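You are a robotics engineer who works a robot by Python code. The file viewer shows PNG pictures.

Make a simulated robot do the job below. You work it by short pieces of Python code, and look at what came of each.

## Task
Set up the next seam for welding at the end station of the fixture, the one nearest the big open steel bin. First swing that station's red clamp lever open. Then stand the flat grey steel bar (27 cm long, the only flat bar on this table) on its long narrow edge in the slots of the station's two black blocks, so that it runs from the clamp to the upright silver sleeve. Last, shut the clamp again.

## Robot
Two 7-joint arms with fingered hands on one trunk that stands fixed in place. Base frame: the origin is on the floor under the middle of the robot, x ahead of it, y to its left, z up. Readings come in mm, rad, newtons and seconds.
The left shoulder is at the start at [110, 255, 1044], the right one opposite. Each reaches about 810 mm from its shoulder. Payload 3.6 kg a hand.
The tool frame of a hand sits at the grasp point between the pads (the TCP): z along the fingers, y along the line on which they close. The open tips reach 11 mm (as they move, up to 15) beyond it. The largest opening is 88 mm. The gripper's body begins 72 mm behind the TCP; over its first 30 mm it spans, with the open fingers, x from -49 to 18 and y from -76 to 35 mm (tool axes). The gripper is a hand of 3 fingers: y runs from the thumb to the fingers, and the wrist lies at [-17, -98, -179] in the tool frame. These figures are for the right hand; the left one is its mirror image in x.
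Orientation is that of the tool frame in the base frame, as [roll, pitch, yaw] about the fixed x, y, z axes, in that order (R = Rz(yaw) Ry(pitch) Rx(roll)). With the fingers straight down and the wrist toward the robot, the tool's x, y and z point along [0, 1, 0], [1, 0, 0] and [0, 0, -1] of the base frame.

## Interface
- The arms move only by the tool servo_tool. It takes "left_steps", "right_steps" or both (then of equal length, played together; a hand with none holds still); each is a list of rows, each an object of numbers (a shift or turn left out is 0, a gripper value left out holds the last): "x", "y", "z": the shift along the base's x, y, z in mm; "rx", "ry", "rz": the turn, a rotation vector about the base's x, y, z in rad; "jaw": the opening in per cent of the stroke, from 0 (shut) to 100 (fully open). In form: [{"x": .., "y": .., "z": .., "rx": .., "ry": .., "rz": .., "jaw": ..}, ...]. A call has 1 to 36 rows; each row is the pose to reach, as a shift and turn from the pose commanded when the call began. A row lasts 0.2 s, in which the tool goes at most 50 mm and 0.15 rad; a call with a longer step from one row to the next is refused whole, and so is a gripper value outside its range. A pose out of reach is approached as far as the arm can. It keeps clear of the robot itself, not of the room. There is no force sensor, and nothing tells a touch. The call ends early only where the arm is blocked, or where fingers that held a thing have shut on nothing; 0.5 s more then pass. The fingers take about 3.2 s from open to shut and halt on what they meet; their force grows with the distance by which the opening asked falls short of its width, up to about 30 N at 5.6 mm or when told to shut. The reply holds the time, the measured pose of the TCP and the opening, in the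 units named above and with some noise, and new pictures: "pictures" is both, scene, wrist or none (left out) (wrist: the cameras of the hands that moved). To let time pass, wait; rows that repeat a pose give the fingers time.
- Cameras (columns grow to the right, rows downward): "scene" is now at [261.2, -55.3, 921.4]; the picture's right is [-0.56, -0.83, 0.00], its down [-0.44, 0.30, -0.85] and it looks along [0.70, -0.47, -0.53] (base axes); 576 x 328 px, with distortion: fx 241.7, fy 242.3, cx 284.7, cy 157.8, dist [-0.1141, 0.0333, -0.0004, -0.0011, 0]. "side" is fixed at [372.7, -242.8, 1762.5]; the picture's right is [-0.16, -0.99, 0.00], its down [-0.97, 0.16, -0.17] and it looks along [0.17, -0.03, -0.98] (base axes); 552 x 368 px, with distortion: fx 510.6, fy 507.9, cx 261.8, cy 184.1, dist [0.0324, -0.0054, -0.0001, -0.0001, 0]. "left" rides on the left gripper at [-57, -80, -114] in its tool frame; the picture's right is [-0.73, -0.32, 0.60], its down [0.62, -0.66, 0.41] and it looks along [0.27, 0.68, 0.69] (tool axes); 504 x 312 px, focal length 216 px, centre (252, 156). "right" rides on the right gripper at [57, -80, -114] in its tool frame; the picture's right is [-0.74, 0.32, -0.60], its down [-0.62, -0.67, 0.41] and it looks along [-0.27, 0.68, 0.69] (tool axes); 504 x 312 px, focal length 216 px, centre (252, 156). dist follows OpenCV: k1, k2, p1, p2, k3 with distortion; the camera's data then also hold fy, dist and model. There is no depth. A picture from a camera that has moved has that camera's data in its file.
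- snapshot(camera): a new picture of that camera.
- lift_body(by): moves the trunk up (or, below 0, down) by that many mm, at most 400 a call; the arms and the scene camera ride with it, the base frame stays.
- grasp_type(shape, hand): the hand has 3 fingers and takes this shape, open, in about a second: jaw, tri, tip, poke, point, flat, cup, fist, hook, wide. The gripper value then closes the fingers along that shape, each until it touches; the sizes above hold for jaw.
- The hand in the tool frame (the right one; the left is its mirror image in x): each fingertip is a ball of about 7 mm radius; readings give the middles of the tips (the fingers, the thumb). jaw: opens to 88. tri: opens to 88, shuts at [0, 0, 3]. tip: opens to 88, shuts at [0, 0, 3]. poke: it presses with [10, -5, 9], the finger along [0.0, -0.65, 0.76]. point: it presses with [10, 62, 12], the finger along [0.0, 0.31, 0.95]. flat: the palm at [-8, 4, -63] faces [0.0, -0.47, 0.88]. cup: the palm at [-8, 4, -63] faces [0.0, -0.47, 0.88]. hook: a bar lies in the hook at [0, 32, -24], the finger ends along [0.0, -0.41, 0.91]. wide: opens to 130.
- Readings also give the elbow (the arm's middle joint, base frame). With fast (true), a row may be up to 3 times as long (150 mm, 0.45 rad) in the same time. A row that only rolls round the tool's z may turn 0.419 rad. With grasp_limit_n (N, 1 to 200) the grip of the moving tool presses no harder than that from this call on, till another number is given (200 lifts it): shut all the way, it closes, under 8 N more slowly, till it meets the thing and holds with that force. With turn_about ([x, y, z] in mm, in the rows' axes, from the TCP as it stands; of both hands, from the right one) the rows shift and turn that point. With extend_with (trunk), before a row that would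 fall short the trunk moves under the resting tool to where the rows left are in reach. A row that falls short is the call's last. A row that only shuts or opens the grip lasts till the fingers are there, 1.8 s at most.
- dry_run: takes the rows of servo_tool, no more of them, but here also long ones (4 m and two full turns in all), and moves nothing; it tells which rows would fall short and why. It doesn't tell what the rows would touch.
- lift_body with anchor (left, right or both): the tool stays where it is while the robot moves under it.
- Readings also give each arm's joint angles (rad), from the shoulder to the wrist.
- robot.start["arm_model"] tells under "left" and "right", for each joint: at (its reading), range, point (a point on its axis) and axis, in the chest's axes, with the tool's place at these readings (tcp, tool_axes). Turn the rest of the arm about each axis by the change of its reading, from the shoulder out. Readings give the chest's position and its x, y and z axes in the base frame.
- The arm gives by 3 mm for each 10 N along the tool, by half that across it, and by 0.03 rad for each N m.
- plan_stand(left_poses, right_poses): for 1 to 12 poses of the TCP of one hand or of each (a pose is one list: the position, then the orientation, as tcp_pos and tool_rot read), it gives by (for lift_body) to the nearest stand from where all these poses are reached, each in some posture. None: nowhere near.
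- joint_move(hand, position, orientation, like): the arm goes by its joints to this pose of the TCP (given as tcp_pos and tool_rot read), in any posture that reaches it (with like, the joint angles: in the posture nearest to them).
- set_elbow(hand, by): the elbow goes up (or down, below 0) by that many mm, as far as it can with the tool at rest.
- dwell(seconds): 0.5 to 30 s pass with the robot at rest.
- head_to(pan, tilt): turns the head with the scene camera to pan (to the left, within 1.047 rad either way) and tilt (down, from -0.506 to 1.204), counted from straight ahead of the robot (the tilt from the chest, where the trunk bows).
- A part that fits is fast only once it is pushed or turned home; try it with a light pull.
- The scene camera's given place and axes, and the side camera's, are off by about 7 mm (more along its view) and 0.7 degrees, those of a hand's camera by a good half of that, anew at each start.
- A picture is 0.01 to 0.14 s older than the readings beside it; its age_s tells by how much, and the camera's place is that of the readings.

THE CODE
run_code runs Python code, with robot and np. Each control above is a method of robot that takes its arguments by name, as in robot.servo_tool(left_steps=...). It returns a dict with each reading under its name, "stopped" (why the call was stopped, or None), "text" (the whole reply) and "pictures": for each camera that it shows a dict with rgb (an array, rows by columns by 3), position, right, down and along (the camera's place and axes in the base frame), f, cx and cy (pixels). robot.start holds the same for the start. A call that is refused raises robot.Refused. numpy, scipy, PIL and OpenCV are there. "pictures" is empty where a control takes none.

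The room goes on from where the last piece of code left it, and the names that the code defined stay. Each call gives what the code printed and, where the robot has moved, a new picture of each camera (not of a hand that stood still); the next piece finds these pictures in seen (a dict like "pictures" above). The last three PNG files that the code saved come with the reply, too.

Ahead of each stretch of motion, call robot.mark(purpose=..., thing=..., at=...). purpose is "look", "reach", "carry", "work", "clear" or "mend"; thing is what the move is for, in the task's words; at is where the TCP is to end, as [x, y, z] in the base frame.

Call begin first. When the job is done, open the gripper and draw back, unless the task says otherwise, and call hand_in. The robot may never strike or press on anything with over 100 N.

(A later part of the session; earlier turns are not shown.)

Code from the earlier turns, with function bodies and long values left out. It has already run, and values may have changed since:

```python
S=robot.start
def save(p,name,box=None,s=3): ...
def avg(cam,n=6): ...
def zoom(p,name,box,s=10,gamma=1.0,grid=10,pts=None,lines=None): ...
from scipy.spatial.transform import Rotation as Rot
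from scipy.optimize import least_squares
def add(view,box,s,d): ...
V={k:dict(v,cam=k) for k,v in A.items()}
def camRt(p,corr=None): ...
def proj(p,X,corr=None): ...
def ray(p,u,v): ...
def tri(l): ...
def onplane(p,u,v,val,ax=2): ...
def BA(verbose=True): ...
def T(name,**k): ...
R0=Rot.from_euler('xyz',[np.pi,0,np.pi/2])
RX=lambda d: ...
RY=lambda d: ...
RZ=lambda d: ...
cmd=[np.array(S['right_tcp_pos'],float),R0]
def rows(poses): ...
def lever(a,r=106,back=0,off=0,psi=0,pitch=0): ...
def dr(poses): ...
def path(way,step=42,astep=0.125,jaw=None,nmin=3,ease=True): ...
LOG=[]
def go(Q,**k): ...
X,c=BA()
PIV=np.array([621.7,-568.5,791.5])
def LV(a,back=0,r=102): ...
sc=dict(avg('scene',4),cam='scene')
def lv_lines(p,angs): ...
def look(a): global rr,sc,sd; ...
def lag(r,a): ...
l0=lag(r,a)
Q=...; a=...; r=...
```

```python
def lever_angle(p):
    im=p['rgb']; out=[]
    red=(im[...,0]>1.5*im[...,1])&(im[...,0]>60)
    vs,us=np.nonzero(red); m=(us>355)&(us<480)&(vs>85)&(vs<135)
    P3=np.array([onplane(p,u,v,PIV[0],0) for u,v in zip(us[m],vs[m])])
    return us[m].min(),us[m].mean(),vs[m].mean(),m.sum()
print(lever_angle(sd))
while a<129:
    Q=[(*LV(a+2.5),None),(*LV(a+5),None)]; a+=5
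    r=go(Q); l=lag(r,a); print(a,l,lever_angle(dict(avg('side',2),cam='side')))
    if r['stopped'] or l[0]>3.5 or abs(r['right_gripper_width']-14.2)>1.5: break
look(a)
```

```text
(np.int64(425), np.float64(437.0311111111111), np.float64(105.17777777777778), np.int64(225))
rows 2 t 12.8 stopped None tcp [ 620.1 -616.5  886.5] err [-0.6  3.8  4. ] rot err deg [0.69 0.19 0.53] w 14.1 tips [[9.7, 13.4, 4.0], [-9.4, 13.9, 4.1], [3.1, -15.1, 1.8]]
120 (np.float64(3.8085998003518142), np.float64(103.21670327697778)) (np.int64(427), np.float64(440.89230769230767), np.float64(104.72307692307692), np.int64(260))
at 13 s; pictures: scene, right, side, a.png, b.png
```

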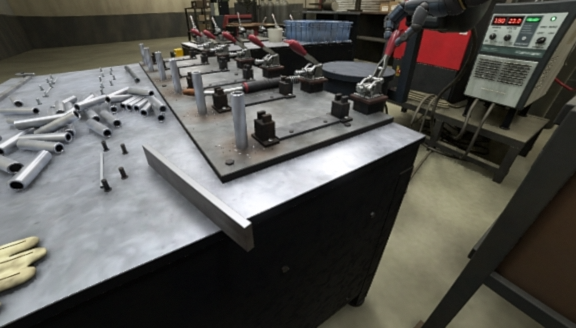

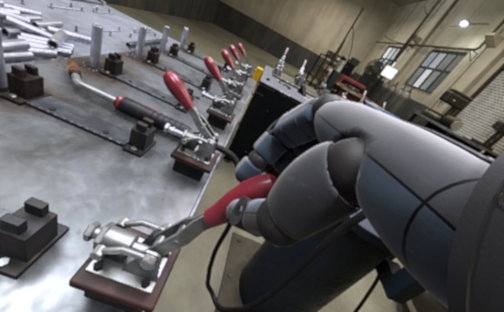

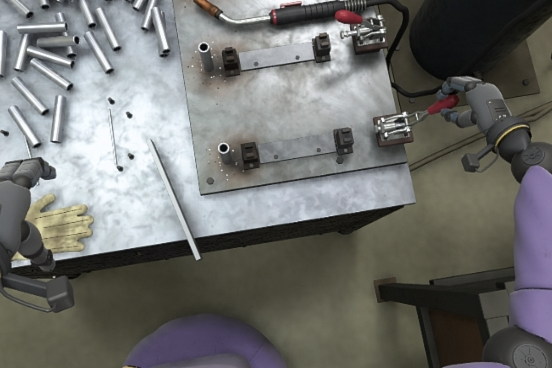

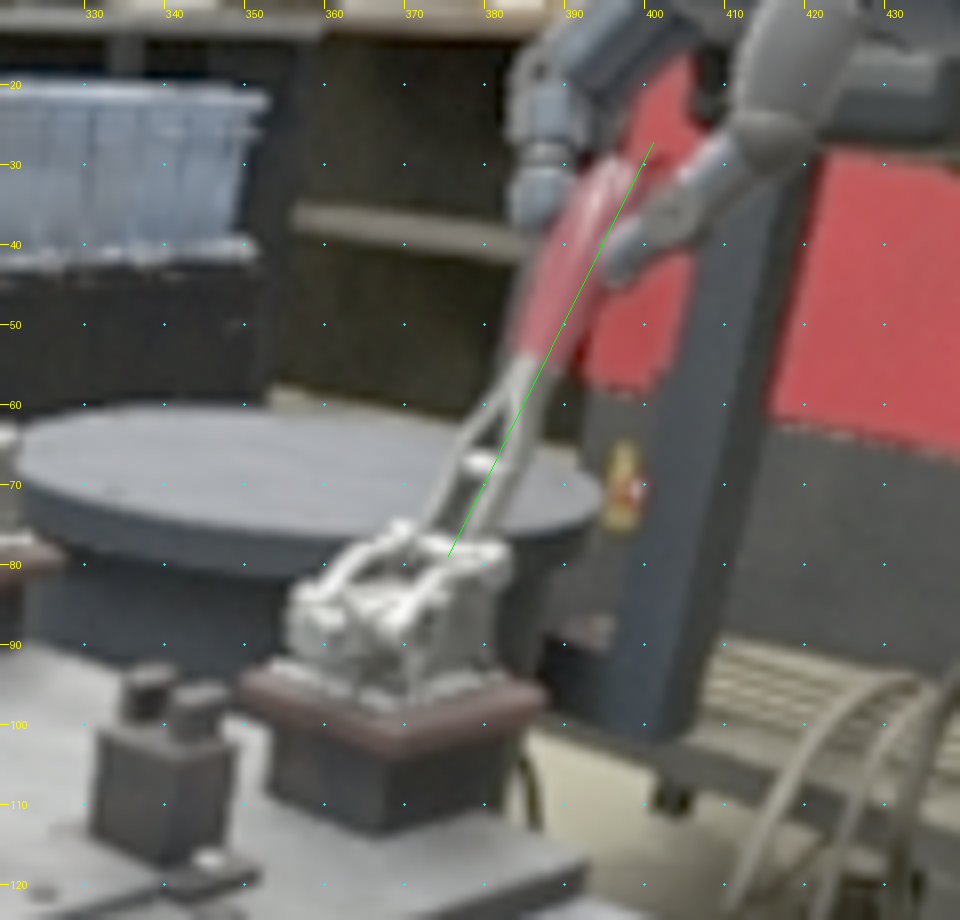

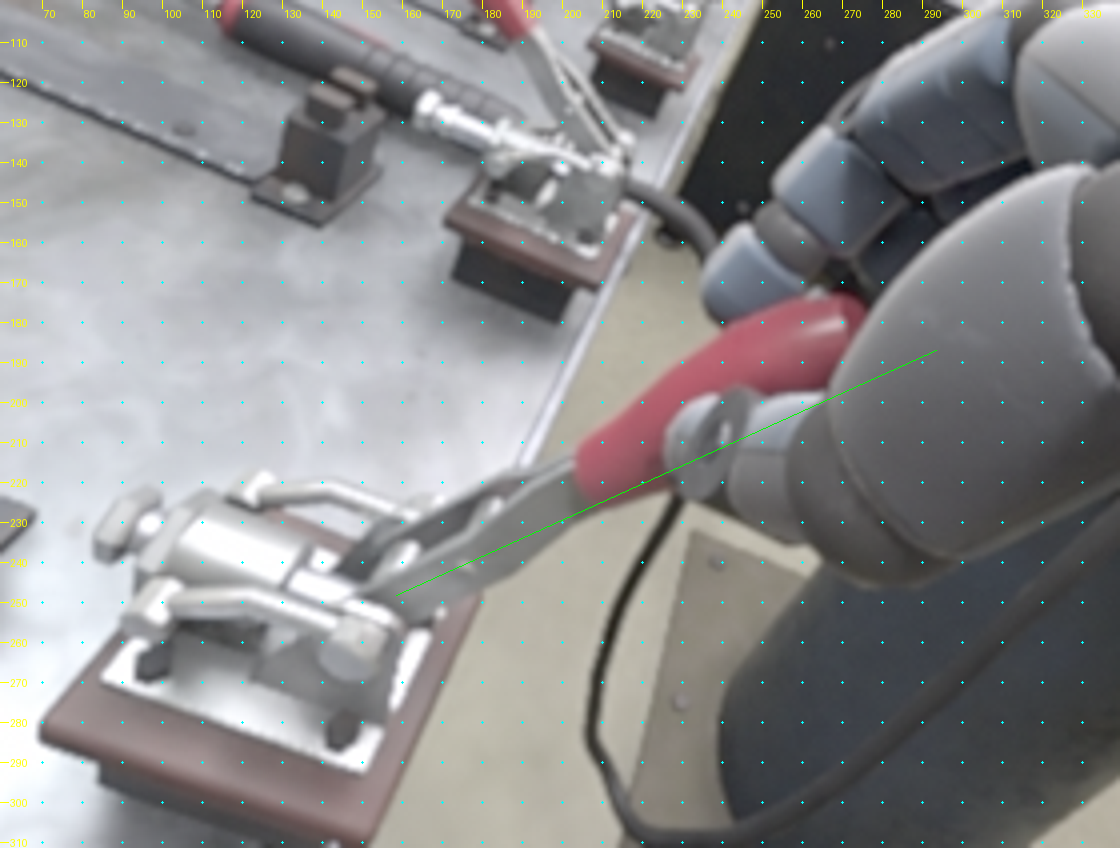

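```python
print(r['right_joint angles'])
Q=[(*LV(a+3),None)]; t=dr(Q); print(t)
if 'every' in t:
    a+=3; r=go(Q); print(a,lag(r,a)); look(a); print(lever_angle(sd),r['right_joint angles'])
```

```text
[-0.899, 1.822, 0.833, 1.051, 2.712, -0.59, -0.744]
every row is in reach
rows 1 t 13.3 stopped None tcp [ 620.9 -619.4  881.2] err [0.2 5.6 1.5] rot err deg [0.25 0.78 0.16] w 14.5 tips [[9.7, 13.4, 4.0], [-9.4, 13.9, 4.1], [3.1, -15.1, 1.8]]
123 (np.float64(4.024571108832987), np.float64(99.89125389110012))
(np.int64(429), np.float64(442.3888888888889), np.float64(105.07777777777778), np.int64(270)) [-0.946, 1.838, 0.857, 0.995, 2.775, -0.632, -0.773]
at 13 s; pictures: scene, right, side, a.png, b.png
```

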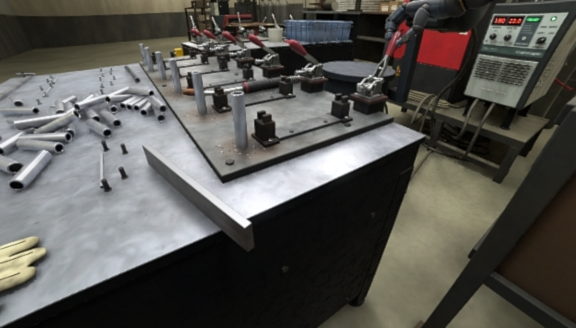

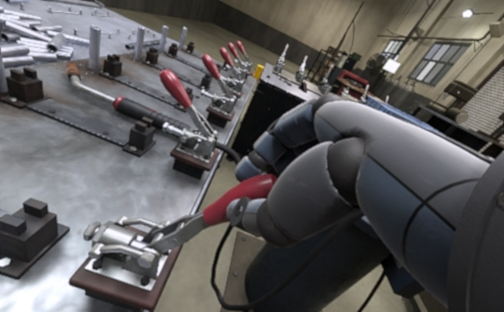

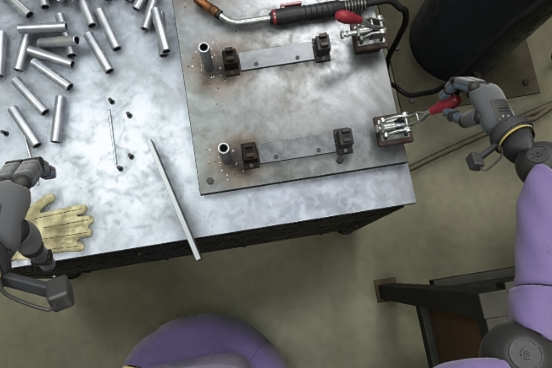

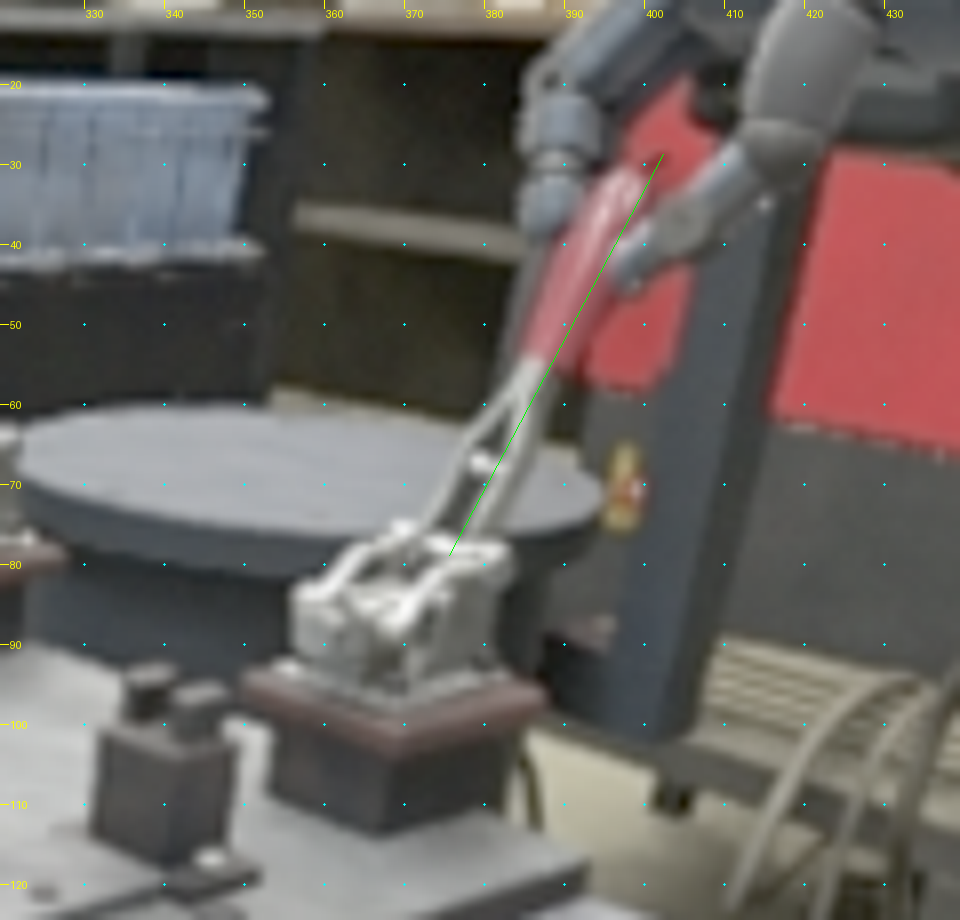

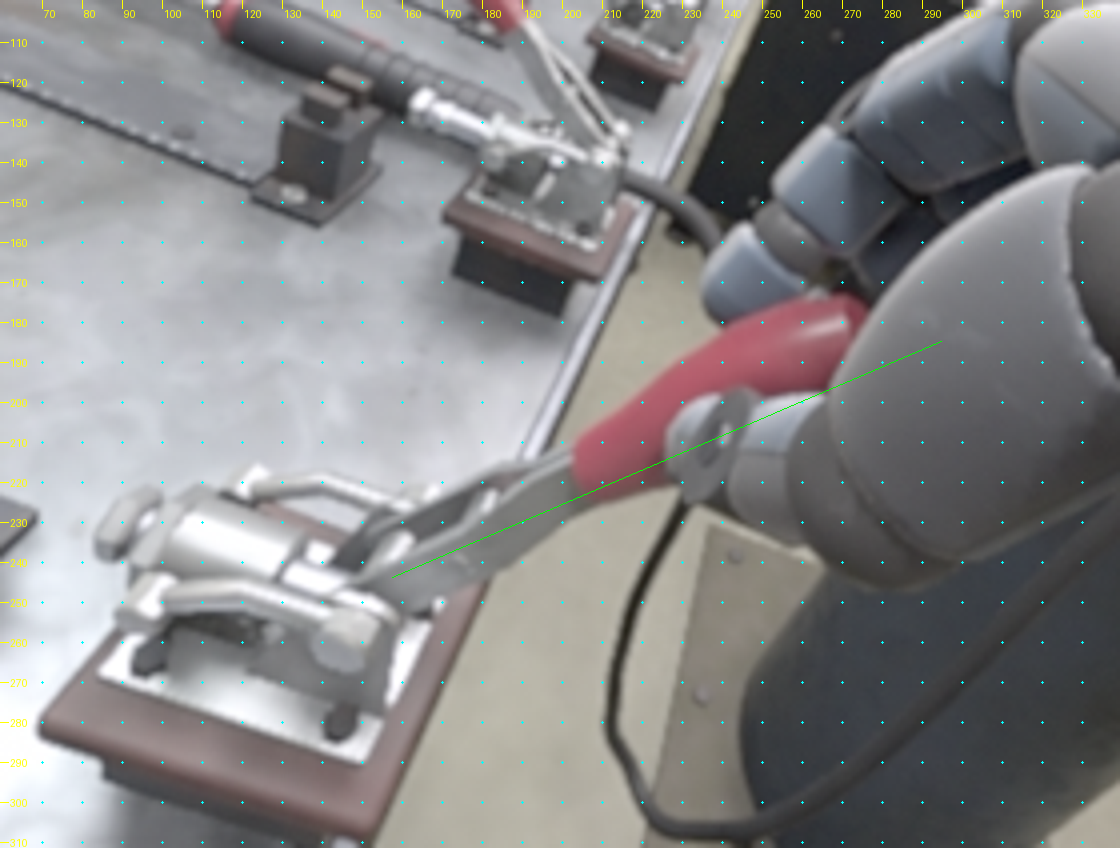

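```python
def lever_a(p):
    im=p['rgb']; w=np.clip((im[...,0]-im[...,1])/(im[...,0]+1)-0.15,0,0.35)/0.35
    # edge of the red grip nearest to the pivot
    prof=w[100:116,418:440].sum(0); i=np.argmax(prof>2.5); u=418+i-1+(2.5-prof[i-1])/(prof[i]-prof[i-1])
    return round(float(u),2)
u0=lever_a(sd); print(u0)
while a<133:
    Q=[(*LV(a+2.5),None),(*LV(a+5),None)]; t=dr(Q)
    if 'every' not in t: print(t); break
    a+=5; r=go(Q); l=lag(r,a); u=lever_a(dict(avg('side',3),cam='side')); print(a,l,u,r['right_joint angles'])
    if r['stopped'] or l[0]>5.3 or u-u0<1.5: break
    u0=u
look(a)
```

```text
428.53
rows 2 t 14.1 stopped None tcp [ 621.  -628.4  877.2] err [0.3 4.  2.7] rot err deg [0.7  0.45 0.54] w 14.6 tips [[9.7, 13.4, 4.0], [-9.4, 13.9, 4.1], [3.1, -15.1, 1.8]]
128 (np.float64(3.592677733613286), np.float64(101.28914892419488)) 430.35 [-1.1, 1.866, 0.993, 0.869, 2.871, -0.728, -0.826]
right hand would fall short: row 1, 2 (row 1: joint 1, 5 at its end (1 is at the shoulder); short by 3.0 mm and 0.017 rad; another posture of the arm reaches the last pose; with extend_with the robot looks for a place from which the rows are in reach)
at 14 s; pictures: scene, right, side, a.png, b.png
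```

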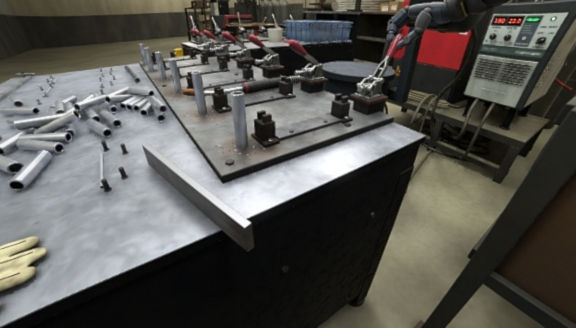

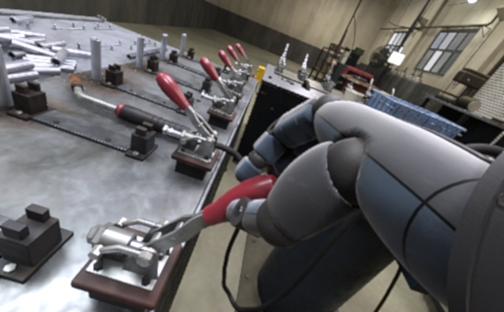

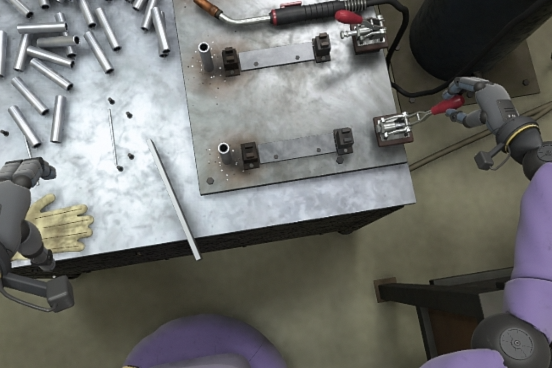

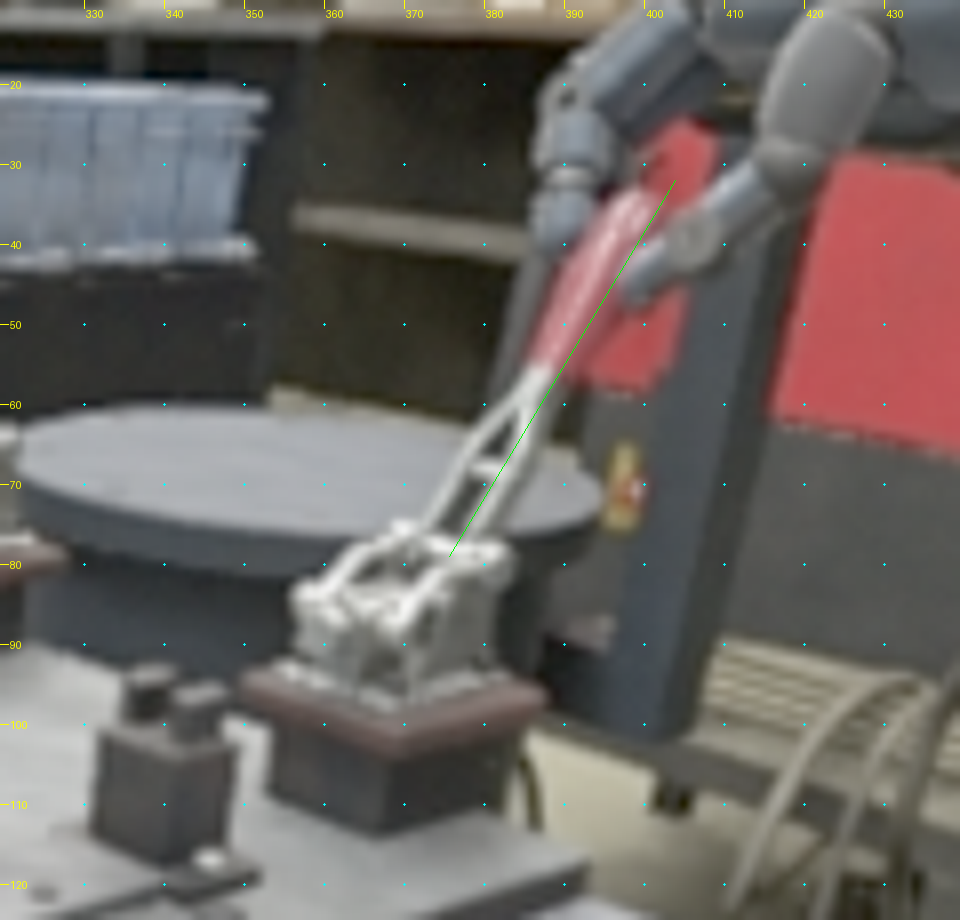

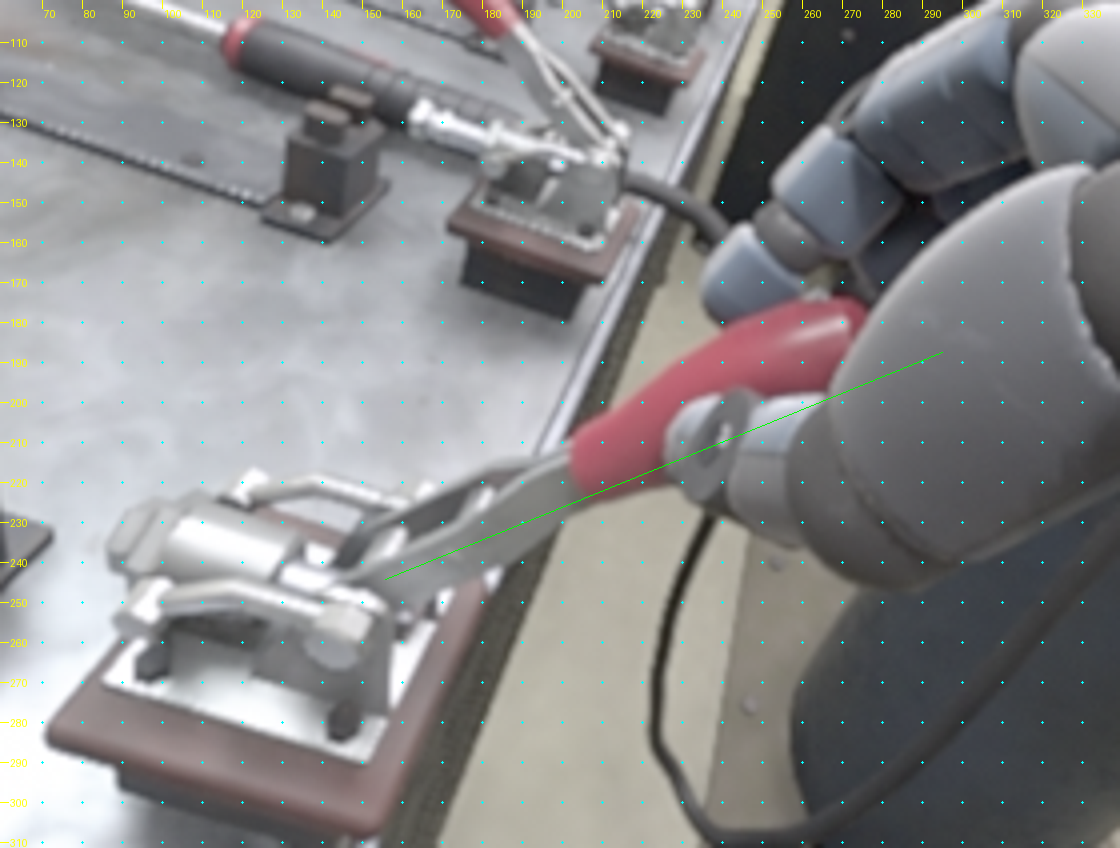

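```python
Rfix=LV(126)[1]
def LV2(a): 
    d=np.array([0,np.cos(np.radians(a)),np.sin(np.radians(a))]); return PIV+d*102-Rfix.apply([0,0,3]),Rfix
u0=u
Q=[(*LV2(131.5),None),(*LV2(134),None)]; t=dr(Q); print(t)
if 'every' in t:
    a=134; r=go(Q); look(a); print(lag(r,a),u0,lever_a(sd),r['right_joint angles'])
```

```text
every row is in reach
rows 2 t 14.7 stopped None tcp [ 620.6 -634.2  872.8] err [-0.1  6.2  5.3] rot err deg [0.95 0.83 0.56] w 14.6 tips [[9.7, 13.4, 4.0], [-9.9, 14.9, 4.3], [4.1, -15.2, 1.8]]
(np.float64(5.640575673263783), np.float64(101.09094962631552)) 430.35 431.91 [-1.133, 1.874, 1.018, 0.841, 2.871, -0.735, -0.848]
at 15 s; pictures: scene, right, side, a.png, b.png
```

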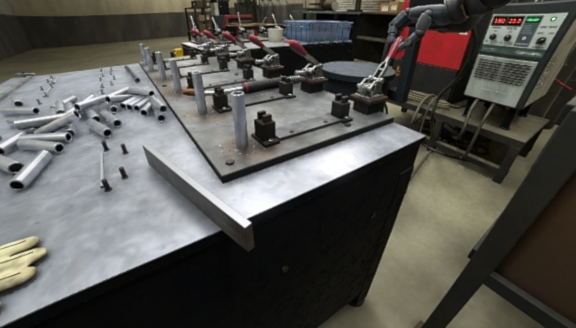

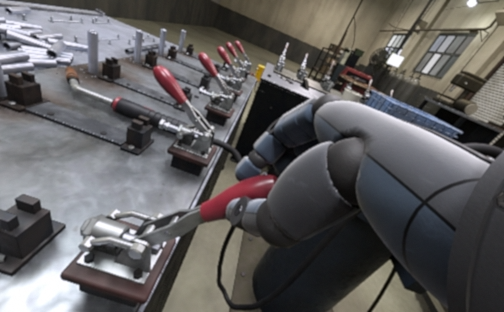

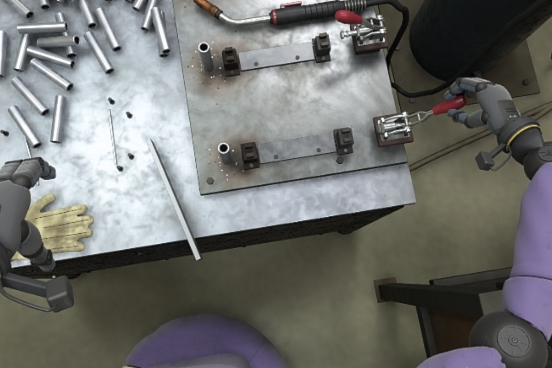

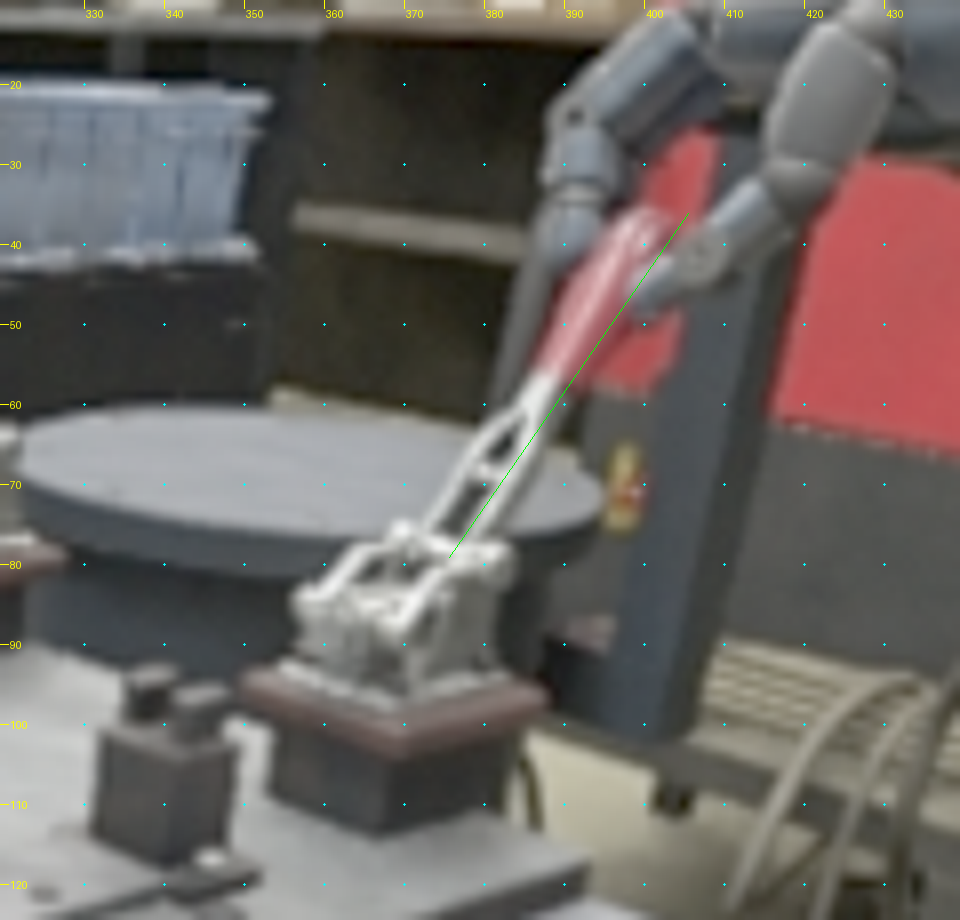

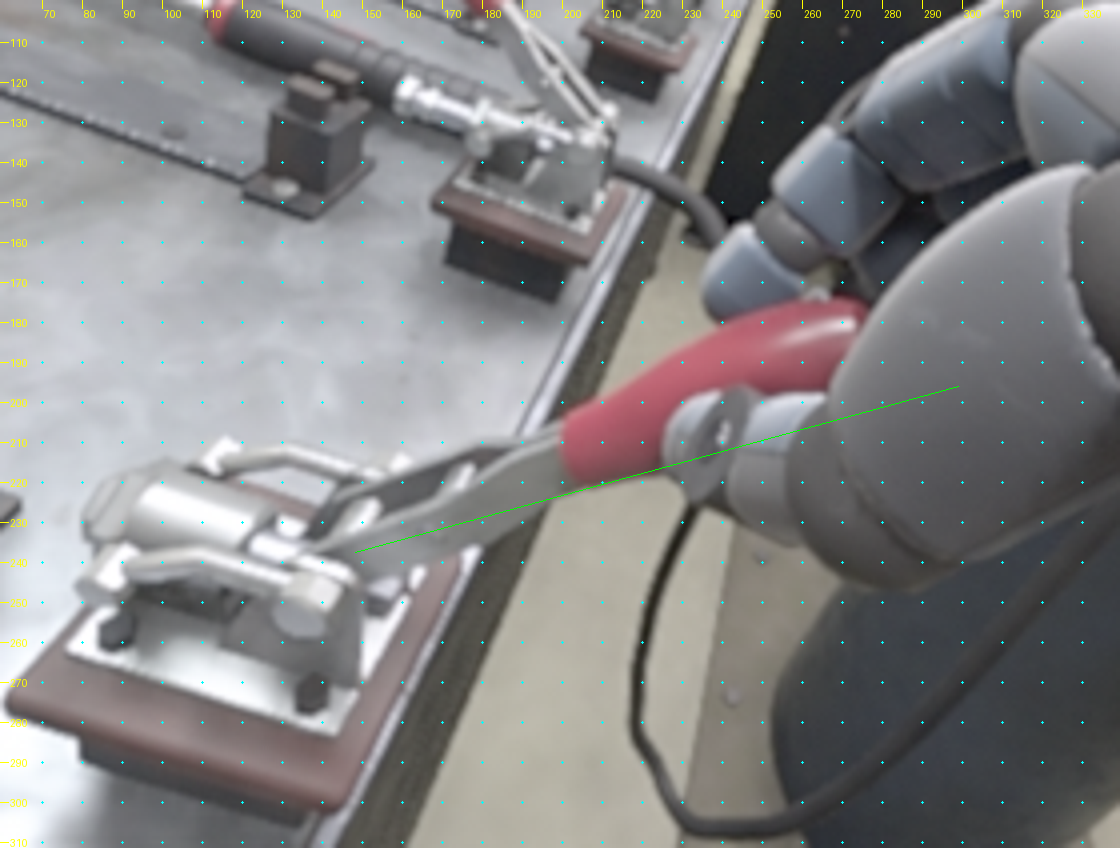

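```python
bc=(X['bNL']+X['bNR']+X['bFL']+X['bFR'])/4; bd=(X['bFL']+X['bFR']-X['bNL']-X['bNR'])/2; byaw=np.degrees(np.arctan2(bd[1],bd[0])); print(bc,byaw)
Rb=RZ(byaw+90)*R0
robot.mark(purpose='clear',thing='red clamp lever',at=[612,-615,925])
r=go([(*LV2(129),60)])
way=[([612,-615,920],LV(115)[1]),([600,-500,935],RZ(22)*RX(10)*RY(-12)*R0),([565,-170,890],RZ(90)*R0),(bc+[0,0,55],Rb)]
Q=path(way,jaw=55); t=dr(Q); print(len(Q),t)
print(dr(Q+[(bc+[0,0,-11],Rb),(bc+[0,0,130],Rb),(np.array([621,-360,870.]),R0),(np.array([621,-360,783.]),R0)]))
```

```text
[554.12099856 -86.21367645 738.24087201] 14.672891901163936
rows 1 t 16.0 stopped None tcp [ 620.6 -632.3  872.9] err [-0.1  1.4 -0.5] rot err deg [0.04 0.24 0.05] w 53.0 tips [[10.1, 34.1, 3.8], [-10.5, 33.9, 3.8], [0.4, -35.4, 2.9]]
18 right hand would fall short: row 17, 18 (row 17: joint 1, 2 at its end (1 is at the shoulder); short by 34.0 mm and 0.052 rad; another posture of the arm reaches the last pose; with extend_with the robot looks for a place from which the rows are in reach)
right hand would fall short: row 17, 18, 19, 20 (row 17: joint 1, 2 at its end (1 is at the shoulder); short by 34.0 mm and 0.052 rad; another posture of the arm reaches the last pose; with extend_with the robot looks for a place from which the rows are in reach)
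at 16 s; pictures: scene, right, side
```

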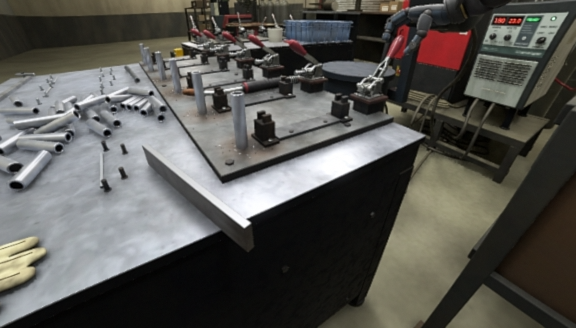

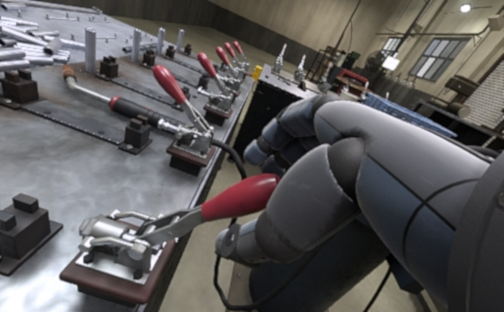

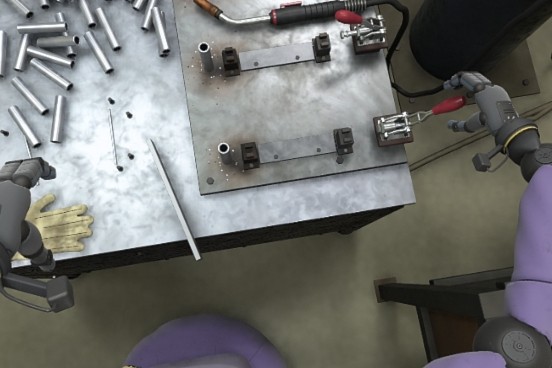

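```python
AM=S['arm_model']['right']
def fk(q,rd=None):
    rd=rd or LOG[-1]
    C=np.array(rd['chest axes']).T; c=np.array(rd['chest position'])
    R=np.eye(3); t=np.zeros(3); pts=[]
    for i in range(7):
        p=np.array(AM['point'][i]); ax=np.array(AM['axis'][i]); ax/=np.linalg.norm(ax)
        pts.append(c+C@(R@p+t))
        Ri=Rot.from_rotvec(ax*(q[i]-AM['at'][i])).as_matrix()
        t=t+R@(p-Ri@p); R=R@Ri
    return c+C@(R@np.array(AM['tcp'])+t), Rot.from_matrix(C@R@np.array(AM['tool_axes']).T), np.array(pts)
q0=np.array(r['right_joint angles']); print(q0,fk(q0)[0],fk(q0)[2].round(),r['right_elbow'])
lo,hi=np.array(AM['range']).T
def ik(p,R,q,w=1.0,qn=None):
    qn=q if qn is None else qn
    f=lambda x:(lambda F:np.r_[F[0]-p,300*(F[1]*R.inv()).as_rotvec(),w*(x-qn)])(fk(x))
    s=least_squares(f,np.clip(q,lo+1e-3,hi-1e-3),bounds=(lo,hi)); return s.x,np.linalg.norm(s.fun[:6])
for tilt in (0,15,25,35):
    Rt=Rb*RY(-tilt); p=bc+[0,0,-11]
    print(tilt,'wrist',(p+Rt.apply([-17,-98,-179])).round())
    for qs in ([-1,2.3,1,1.3,2,-.5,-.5],[1.5,.6,-1,1.3,1,-1,1]):
        q,e=ik(p,Rt,np.array(qs,float)); print('  ',q.round(2),round(e,1),fk(q)[2][3].round())
    way=[([612,-615,920],LV(115)[1]),([600,-500,935],RZ(22)*RX(10)*RY(-12)*R0),([555,-170,890],RZ(90)*R0*RY(-tilt)),(bc+[0,0,55],Rt)]
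    Q=path(way,jaw=55); print(len(Q),dr(Q+[(p,Rt),(bc+[0,0,130],Rt),(np.array([621,-360,870.]),R0*RY(-tilt)),(np.array([621,-360,783.]),R0*RY(-tilt))]))
```

```text
[-1.107  1.852  1.007  0.897  2.838 -0.688 -0.834] [ 616.17215488 -629.57896628  876.34553739] [[ 109. -186. 1044.]
 [ 109. -254. 1044.]
 [ 134. -344. 1050.]
 [ 220. -547. 1054.]
 [ 291. -612. 1041.]
 [ 463. -693.  996.]
 [ 509. -682.  968.]] [224.1, -546.2, 1057.3]
0 wrist [ 595. -177.  906.]
   [-1.15  2.57  0.93  1.62  2.48 -0.64 -1.39] 58.5 [ 382. -405. 1077.]
   [ 1.22  0.4  -1.04  1.31  1.56 -1.38 -1.12] 0.0 [ 365. -352.  893.]
18 right hand would fall short: row 17, 18, 19, 20 (row 17: joint 1, 2 at its end (1 is at the shoulder); short by 30.0 mm and 0.052 rad; another posture of the arm reaches the last pose; with extend_with the robot looks for a place from which the rows are in reach)
15 wrist [ 550. -189.  905.]
   [-1.15  2.57  0.89  1.7   2.39 -0.41 -1.45] 31.6 [ 382. -405. 1076.]
   [ 1.2   0.55 -1.12  1.56  1.48 -1.1  -1.12] 0.0 [ 346. -394.  895.]
18 right hand would fall short: row 19, 20 (row 19: joint 1, 2 at its end (1 is at the shoulder); short by 67.0 mm and 0.0 rad; another posture of the arm reaches the last pose; with extend_with the robot looks for a place from which the rows are in reach)
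25 wrist [ 521. -196.  897.]
   [-1.15  2.57  0.85  1.76  2.27 -0.22 -1.45] 18.2 [ 382. -406. 1075.]
   [ 1.21  0.64 -1.22  1.7   1.41 -0.89 -1.12] 0.0 [ 335. -418.  903.]
19 right hand would fall short: row 20 (row 20: joint 1, 2 at its end (1 is at the shoulder); short by 31.0 mm and 0.0 rad; another posture of the arm reaches the last pose; with extend_with the robot looks for a place from which the rows are in reach)
35 wrist [ 493. -203.  884.]
   [-1.15  2.57  0.79  1.83  0.85 -0.03 -0.14] 10.4 [ 381. -407. 1073.]
   [ 1.3   0.73 -1.42  1.8   1.3  -0.62 -1.05] 0.0 [ 331. -440.  925.]
19 right hand would fall short: row 20 (row 20: joint 1, 2 at its end (1 is at the shoulder); short by 15.0 mm and 0.0 rad; another posture of the arm reaches the last pose; with extend_with the robot looks for a place from which the rows are in reach)
at 16 s; pictures: scene, side
```

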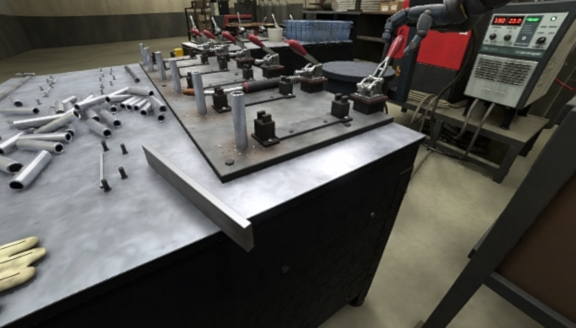

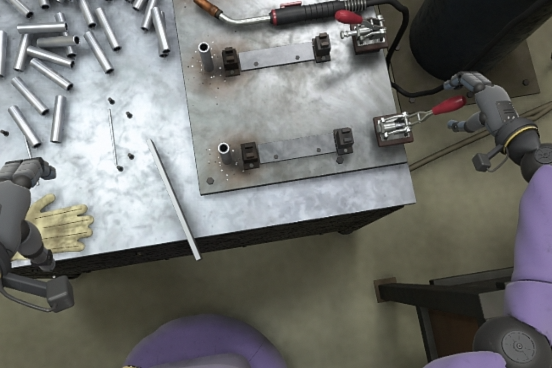

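```python
pc_=np.array([608,-600,935.]); Rc_=LV(108)[1]
qa,e=ik(pc_,Rc_,q0); print(qa.round(2),e)
pe=bc+[0,0,150]
for qs in ([1.2,.4,-1,1.3,1.5,-1.4,-1.1],[1.7,.5,-1.4,1.3,1.7,-1.3,-1.1],[2.1,.5,-1.8,1.3,2,-1.3,-1.1]):
    qb,e=ik(pe,Rb,np.array(qs,float)); print('qb',qb.round(2),round(e,1))
    for s in np.linspace(0,1,9):
        p,R,pts=fk(qa+(qb-qa)*s); print('  ',p.round(),'z axis',R.apply([0,0,1]).round(2),'elbow',pts[3].round(),'wrist',pts[5].round())
# servo alternatives
for via in ([500,-520,960],[430,-480,980],[450,-500,880],[380,-450,900]):
    for yw in (0,30,60):
        way=[([608,-615,922],LV(115)[1]),(via,RZ(yw)*R0),([540,-170,890],RZ(90)*R0),(bc+[0,0,55],Rb)]
        Q=path(way,jaw=55); print(via,yw,len(Q),dr(Q+[(bc+[0,0,-11],Rb)])[:110])
```

```text
[-0.78  1.71  0.98  1.29  2.04 -0.61 -0.29] 0.020462044977861877
qb [ 1.45  0.39 -0.91  1.42  1.66 -1.62 -0.88] 0.0
   [ 608. -600.  935.] z axis [ 0.34  0.13 -0.93] elbow [ 176. -560. 1067.] wrist [ 455. -636. 1066.]
   [ 545. -641.  899.] z axis [ 0.27  0.14 -0.95] elbow [ 133. -567. 1039.] wrist [ 402. -675. 1041.]
   [ 506. -634.  842.] z axis [ 0.2   0.23 -0.95] elbow [ 112. -563.  993.] wrist [ 375. -686.  990.]
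   [ 500. -578.  785.] z axis [ 0.12  0.35 -0.93] elbow [ 119. -550.  941.] wrist [ 384. -665.  931.]
   [ 520. -485.  752.] z axis [ 0.02  0.46 -0.89] elbow [ 153. -526.  895.] wrist [ 430. -610.  887.]
   [ 549. -372.  754.] z axis [-0.09  0.49 -0.87] elbow [ 210. -493.  868.] wrist [ 497. -525.  879.]
   [ 568. -257.  788.] z axis [-0.16  0.42 -0.89] elbow [ 278. -452.  869.] wrist [ 562. -418.  914.]
   [ 569. -158.  837.] z axis [-0.15  0.24 -0.96] elbow [ 343. -404.  900.] wrist [ 599. -298.  984.]
   [554. -86. 888.] z axis [ 0.  0. -1.] elbow [ 393. -353.  957.] wrist [ 595. -177. 1067.]
qb [ 1.69  0.5  -1.31  1.42  1.95 -1.37 -0.94] 0.0
   [ 608. -600.  935.] z axis [ 0.34  0.13 -0.93] elbow [ 176. -560. 1067.] wrist [ 455. -636. 1066.]
   [ 552. -637.  900.] z axis [ 0.29  0.15 -0.95] elbow [ 136. -566. 1042.] wrist [ 406. -672. 1039.]
   [ 520. -624.  845.] z axis [ 0.23  0.25 -0.94] elbow [ 119. -564.  999.] wrist [ 384. -680.  987.]
   [ 522. -562.  793.] z axis [ 0.16  0.39 -0.91] elbow [ 130. -552.  950.] wrist [ 400. -653.  929.]
   [ 548. -461.  768.] z axis [ 0.07  0.5  -0.86] elbow [ 168. -531.  910.] wrist [ 450. -593.  891.]
   [ 574. -343.  778.] z axis [-0.04  0.53 -0.85] elbow [ 227. -502.  893.] wrist [ 517. -503.  891.]
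   [ 584. -228.  812.] z axis [-0.12  0.45 -0.88] elbow [ 294. -465.  905.] wrist [ 574. -395.  931.]
   [ 573. -138.  854.] z axis [-0.12  0.27 -0.96] elbow [ 354. -424.  949.] wrist [ 602. -282.  997.]
   [554. -86. 888.] z axis [ 0. -0. -1.] elbow [ 395. -380. 1017.] wrist [ 595. -177. 1067.]
qb [ 1.93  0.52 -1.68  1.42  2.23 -1.17 -1.05] 0.0
   [ 608. -600.  935.] z axis [ 0.34  0.13 -0.93] elbow [ 176. -560. 1067.] wrist [ 455. -636. 1066.]
   [ 554. -635.  898.] z axis [ 0.3   0.16 -0.94] elbow [ 137. -566. 1042.] wrist [ 406. -672. 1035.]
   [ 529. -615.  841.] z axis [ 0.26  0.28 -0.92] elbow [ 122. -564.  998.] wrist [ 388. -676.  977.]
   [ 539. -541.  792.] z axis [ 0.2   0.43 -0.88] elbow [ 138. -552.  950.] wrist [ 411. -641.  917.]
   [ 569. -429.  775.] z axis [ 0.11  0.55 -0.83] elbow [ 183. -530.  915.] wrist [ 468. -570.  884.]
   [ 591. -302.  793.] z axis [-0.01  0.59 -0.81] elbow [ 247. -500.  908.] wrist [ 535. -472.  892.]
   [ 590. -188.  831.] z axis [-0.11  0.5  -0.86] elbow [ 314. -465.  935.] wrist [ 584. -362.  939.]
   [ 571. -112.  864.] z axis [-0.12  0.29 -0.95] elbow [ 367. -425.  993.] wrist [ 603. -258. 1003.]
   [554. -86. 888.] z axis [-0. -0. -1.] elbow [ 393. -384. 1075.] wrist [ 595. -177. 1067.]
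[500, -520, 960] 0 24 right hand would fall short: row 23, 24, 25 (row 23: joint 1, 2 at its end (1 is at the shoulder); short by 31
[500, -520, 960] 30 21 right hand would fall short: row 20, 21, 22 (row 20: joint 1, 2 at its end (1 is at the shoulder); short by 32
[500, -520, 960] 60 25 right hand would fall short: row 24, 25, 26 (row 24: joint 1, 2 at its end (1 is at the shoulder); short by 30
[430, -480, 980] 0 27 right hand would fall short: row 26, 27, 28 (row 26: joint 1, 2 at its end (1 is at the shoulder); short by 32
[430, -480, 980] 30 22 right hand would fall short: row 21, 22, 23 (row 21: joint 1, 2 at its end (1 is at the shoulder); short by 31
[430, -480, 980] 60 24 right hand would fall short: row 23, 24, 25 (row 23: joint 1, 2 at its end (1 is at the shoulder); short by 31
[450, -500, 880] 0 26 right hand would fall short: row 25, 26, 27 (row 25: joint 1, 2 at its end (1 is at the shoulder); short by 32
[450, -500, 880] 30 20 right hand would fall short: row 19, 20, 21 (row 19: joint 1, 2 at its end (1 is at the shoulder); short by 32
[450, -500, 880] 60 25 right hand would fall short: row 24, 25, 26 (row 24: joint 1, 2 at its end (1 is at the shoulder); short by 33
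[380, -450, 900] 0 29 right hand would fall short: row 28, 29, 30 (row 28: joint 1, 2 at its end (1 is at the shoulder); short by 33
[380, -450, 900] 30 24 right hand would fall short: row 22, 23, 24, 25 (row 22: joint 1, 2 at its end (1 is at the shoulder); short b
[380, -450, 900] 60 24 right hand would fall short: row 23, 24, 25 (row 23: joint 1, 2 at its end (1 is at the shoulder); short by 35
at 16 s; pictures: scene, side
```

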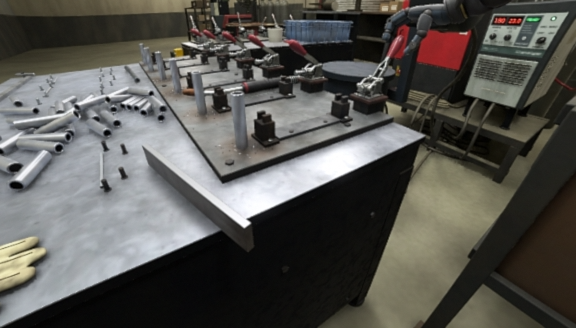

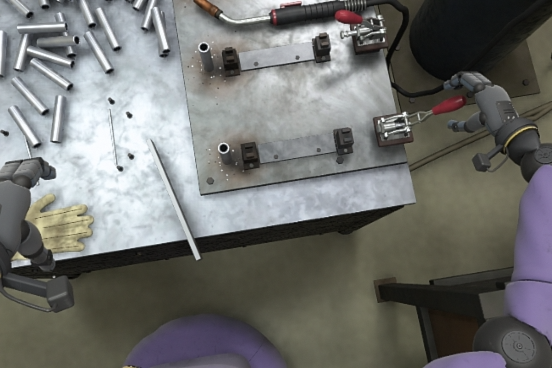

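```python
res=[]
for v1,R1 in (([520,-610,905],RX(10)*RY(-15)*R0),([490,-600,880],RX(10)*RY(-15)*R0),([470,-570,870],RX(15)*RY(-20)*R0),([510,-560,900],RZ(25)*RY(-30)*R0),([480,-520,880],RZ(35)*RY(-30)*R0)):
    for v2,R2 in (([520,-400,870],RZ(55)*RY(-20)*R0),):
        way=[([605,-622,922],LV(115)[1]),(v1,R1),(v2,R2),([540,-170,870],RZ(92)*RY(-5)*R0),(bc+[0,0,55],Rb)]
        Q=path(way,jaw=55); print(v1,len(Q),dr(Q+[(bc+[0,0,-11],Rb),(bc+[0,0,130],Rb),(np.array([621,-360,870.]),R0),(np.array([621,-360,783.]),R0)])[:130])
```

```text
[520, -610, 905] 22 right hand would fall short: row 21, 22, 23, 24 (row 21: joint 1, 2 at its end (1 is at the shoulder); short by 26.0 mm and 0.052 
[490, -600, 880] 26 right hand would fall short: row 25, 26, 27, 28 (row 25: joint 1, 2 at its end (1 is at the shoulder); short by 29.0 mm and 0.052 
[470, -570, 870] 26 right hand would fall short: row 25, 26, 27, 28 (row 25: joint 1, 2 at its end (1 is at the shoulder); short by 28.0 mm and 0.052 
[510, -560, 900] 18 right hand would fall short: row 17, 18, 19, 20 (row 17: joint 1, 2 at its end (1 is at the shoulder); short by 21.0 mm and 0.035 
[480, -520, 880] 19 right hand would fall short: row 18, 19, 20, 21 (row 18: joint 1, 2 at its end (1 is at the shoulder); short by 23.0 mm and 0.035
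at 16 s; pictures: scene, side
```

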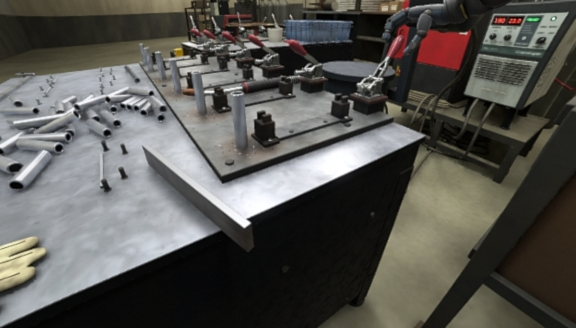

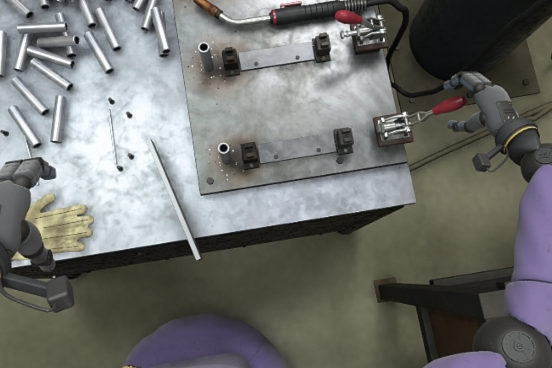

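```python
way=[([603,-622,922],LV(115)[1]),([525,-595,945],RZ(10)*RX(8)*RY(-14)*R0)]
Q=path(way,jaw=55); t=dr(Q); print(len(Q),t)
if 'every' in t:
    robot.mark(purpose='clear',thing='red clamp lever',at=[525,-595,945])
    r=go(Q); print(r['right_joint angles'],r['right_elbow'])
    robot.mark(purpose='reach',thing='flat grey steel bar',at=(bc+[0,0,-11]).tolist())
    pe=bc+[-5,-15,170]
    try:
        r=robot.joint_move(hand='right',position=pe.tolist(),orientation=Rb.as_euler('xyz').tolist(),like=[1.6,0.5,-1.2,1.45,1.85,-1.45,-0.9])
        print(r['text']); LOG.append(r)
        cmd[0],cmd[1]=(pe,Rb) if not r['stopped'] else (np.array(r['right_tcp_pos']),Rot.from_euler('xyz',r['right_tool_rot']))
    except robot.Refused as e: print('refused',e)
```

```text
4 every row is in reach
rows 4 t 17.9 stopped None tcp [ 524.  -592.6  946.7] err [-1.   2.4  1.7] rot err deg [-0.07 -0.14  0.02] w 46.9 tips [[9.8, 31.0, 3.6], [-10.0, 31.8, 2.9], [0.2, -32.3, 2.1]]
[-0.447, 1.485, 0.935, 1.445, 1.916, -1.014, -0.391] [119.0, -566.0, 1035.0]
clock: 24.2
left_tcp_pos: [478.2, -9.1, 1184.9]
left_tool_rot: [-3.14, -0.002, 1.57]
left_gripper_width: 87.9
left_shape: jaw
left_fingertips: [[-9.2, 50.8, 3.1], [10.2, 50.8, 3.5], [0.1, -50.7, 1.4]]
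left_joint angles: [2.342, 0.084, -1.1, 1.473, 1.398, -2.016, 1.323]
left_elbow: [371.6, 254.2, 1217.5]
right_tcp_pos: [549.0, -101.7, 908.3]
right_tool_rot: [-3.14, 0.001, -2.889]
right_gripper_width: 47.2
right_shape: jaw
right_fingertips: [[9.8, 31.0, 3.6], [-10.0, 31.8, 2.9], [0.2, -32.3, 2.1]]
right_joint angles: [1.599, 0.513, -1.096, 1.485, 1.85, -1.506, -0.866]
right_elbow: [388.8, -385.1, 998.0]
trunk travel left (down, up): [-190.0, 567.0]
chest position: [94.8, -0.2, 1048.7]
chest axes: [[0.9711, 0.0002, -0.2386], [0.0, 1.0, 0.0006], [0.2386, -0.0006, 0.9711]]
head pan, tilt: [-0.593, 0.557]
at 24 s; pictures: scene, right, side
```

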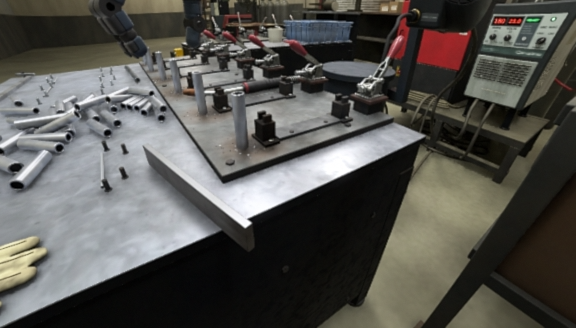

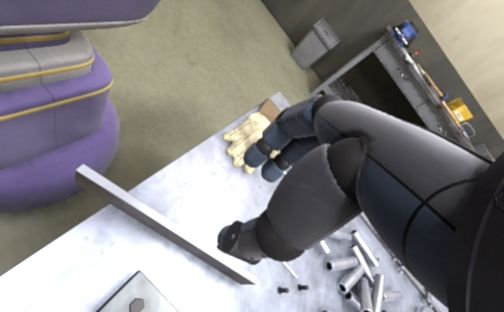

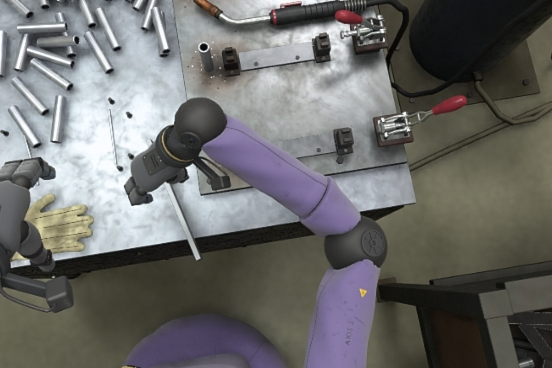

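```python
V['r3']=dict(avg('right'),cam='right')
pts=proj(V['r3'],np.array([X[k] for k in ['bNL','bNR','bNRb','bFL','bFR','pc','hex1']])); print(pts.round(1))
zoom(V['r3'],'a.png',(60,150,280,312),6,0.9,10,pts)
print(dr([(bc+[0,0,50],Rb),(bc+[0,0,-11],Rb),(bc+[0,0,130],Rb),(np.array([621,-360,870.]),R0),(np.array([621,-360,783.]),R0),(np.array([621,-360,850.]),R0),LV(120,50),LV2(127),LV(90),LV(60),LV(33),LV(35,80)]))
```

```text
[[ 87.4 162.8]
 [ 80.  169. ]
 [ 78.  180.1]
 [257.9 275.6]
 [255.7 281.8]
 [142.  268. ]
 [140.  301.9]]
every row is in reach
at 24 s; pictures: scene, side, a.png
```

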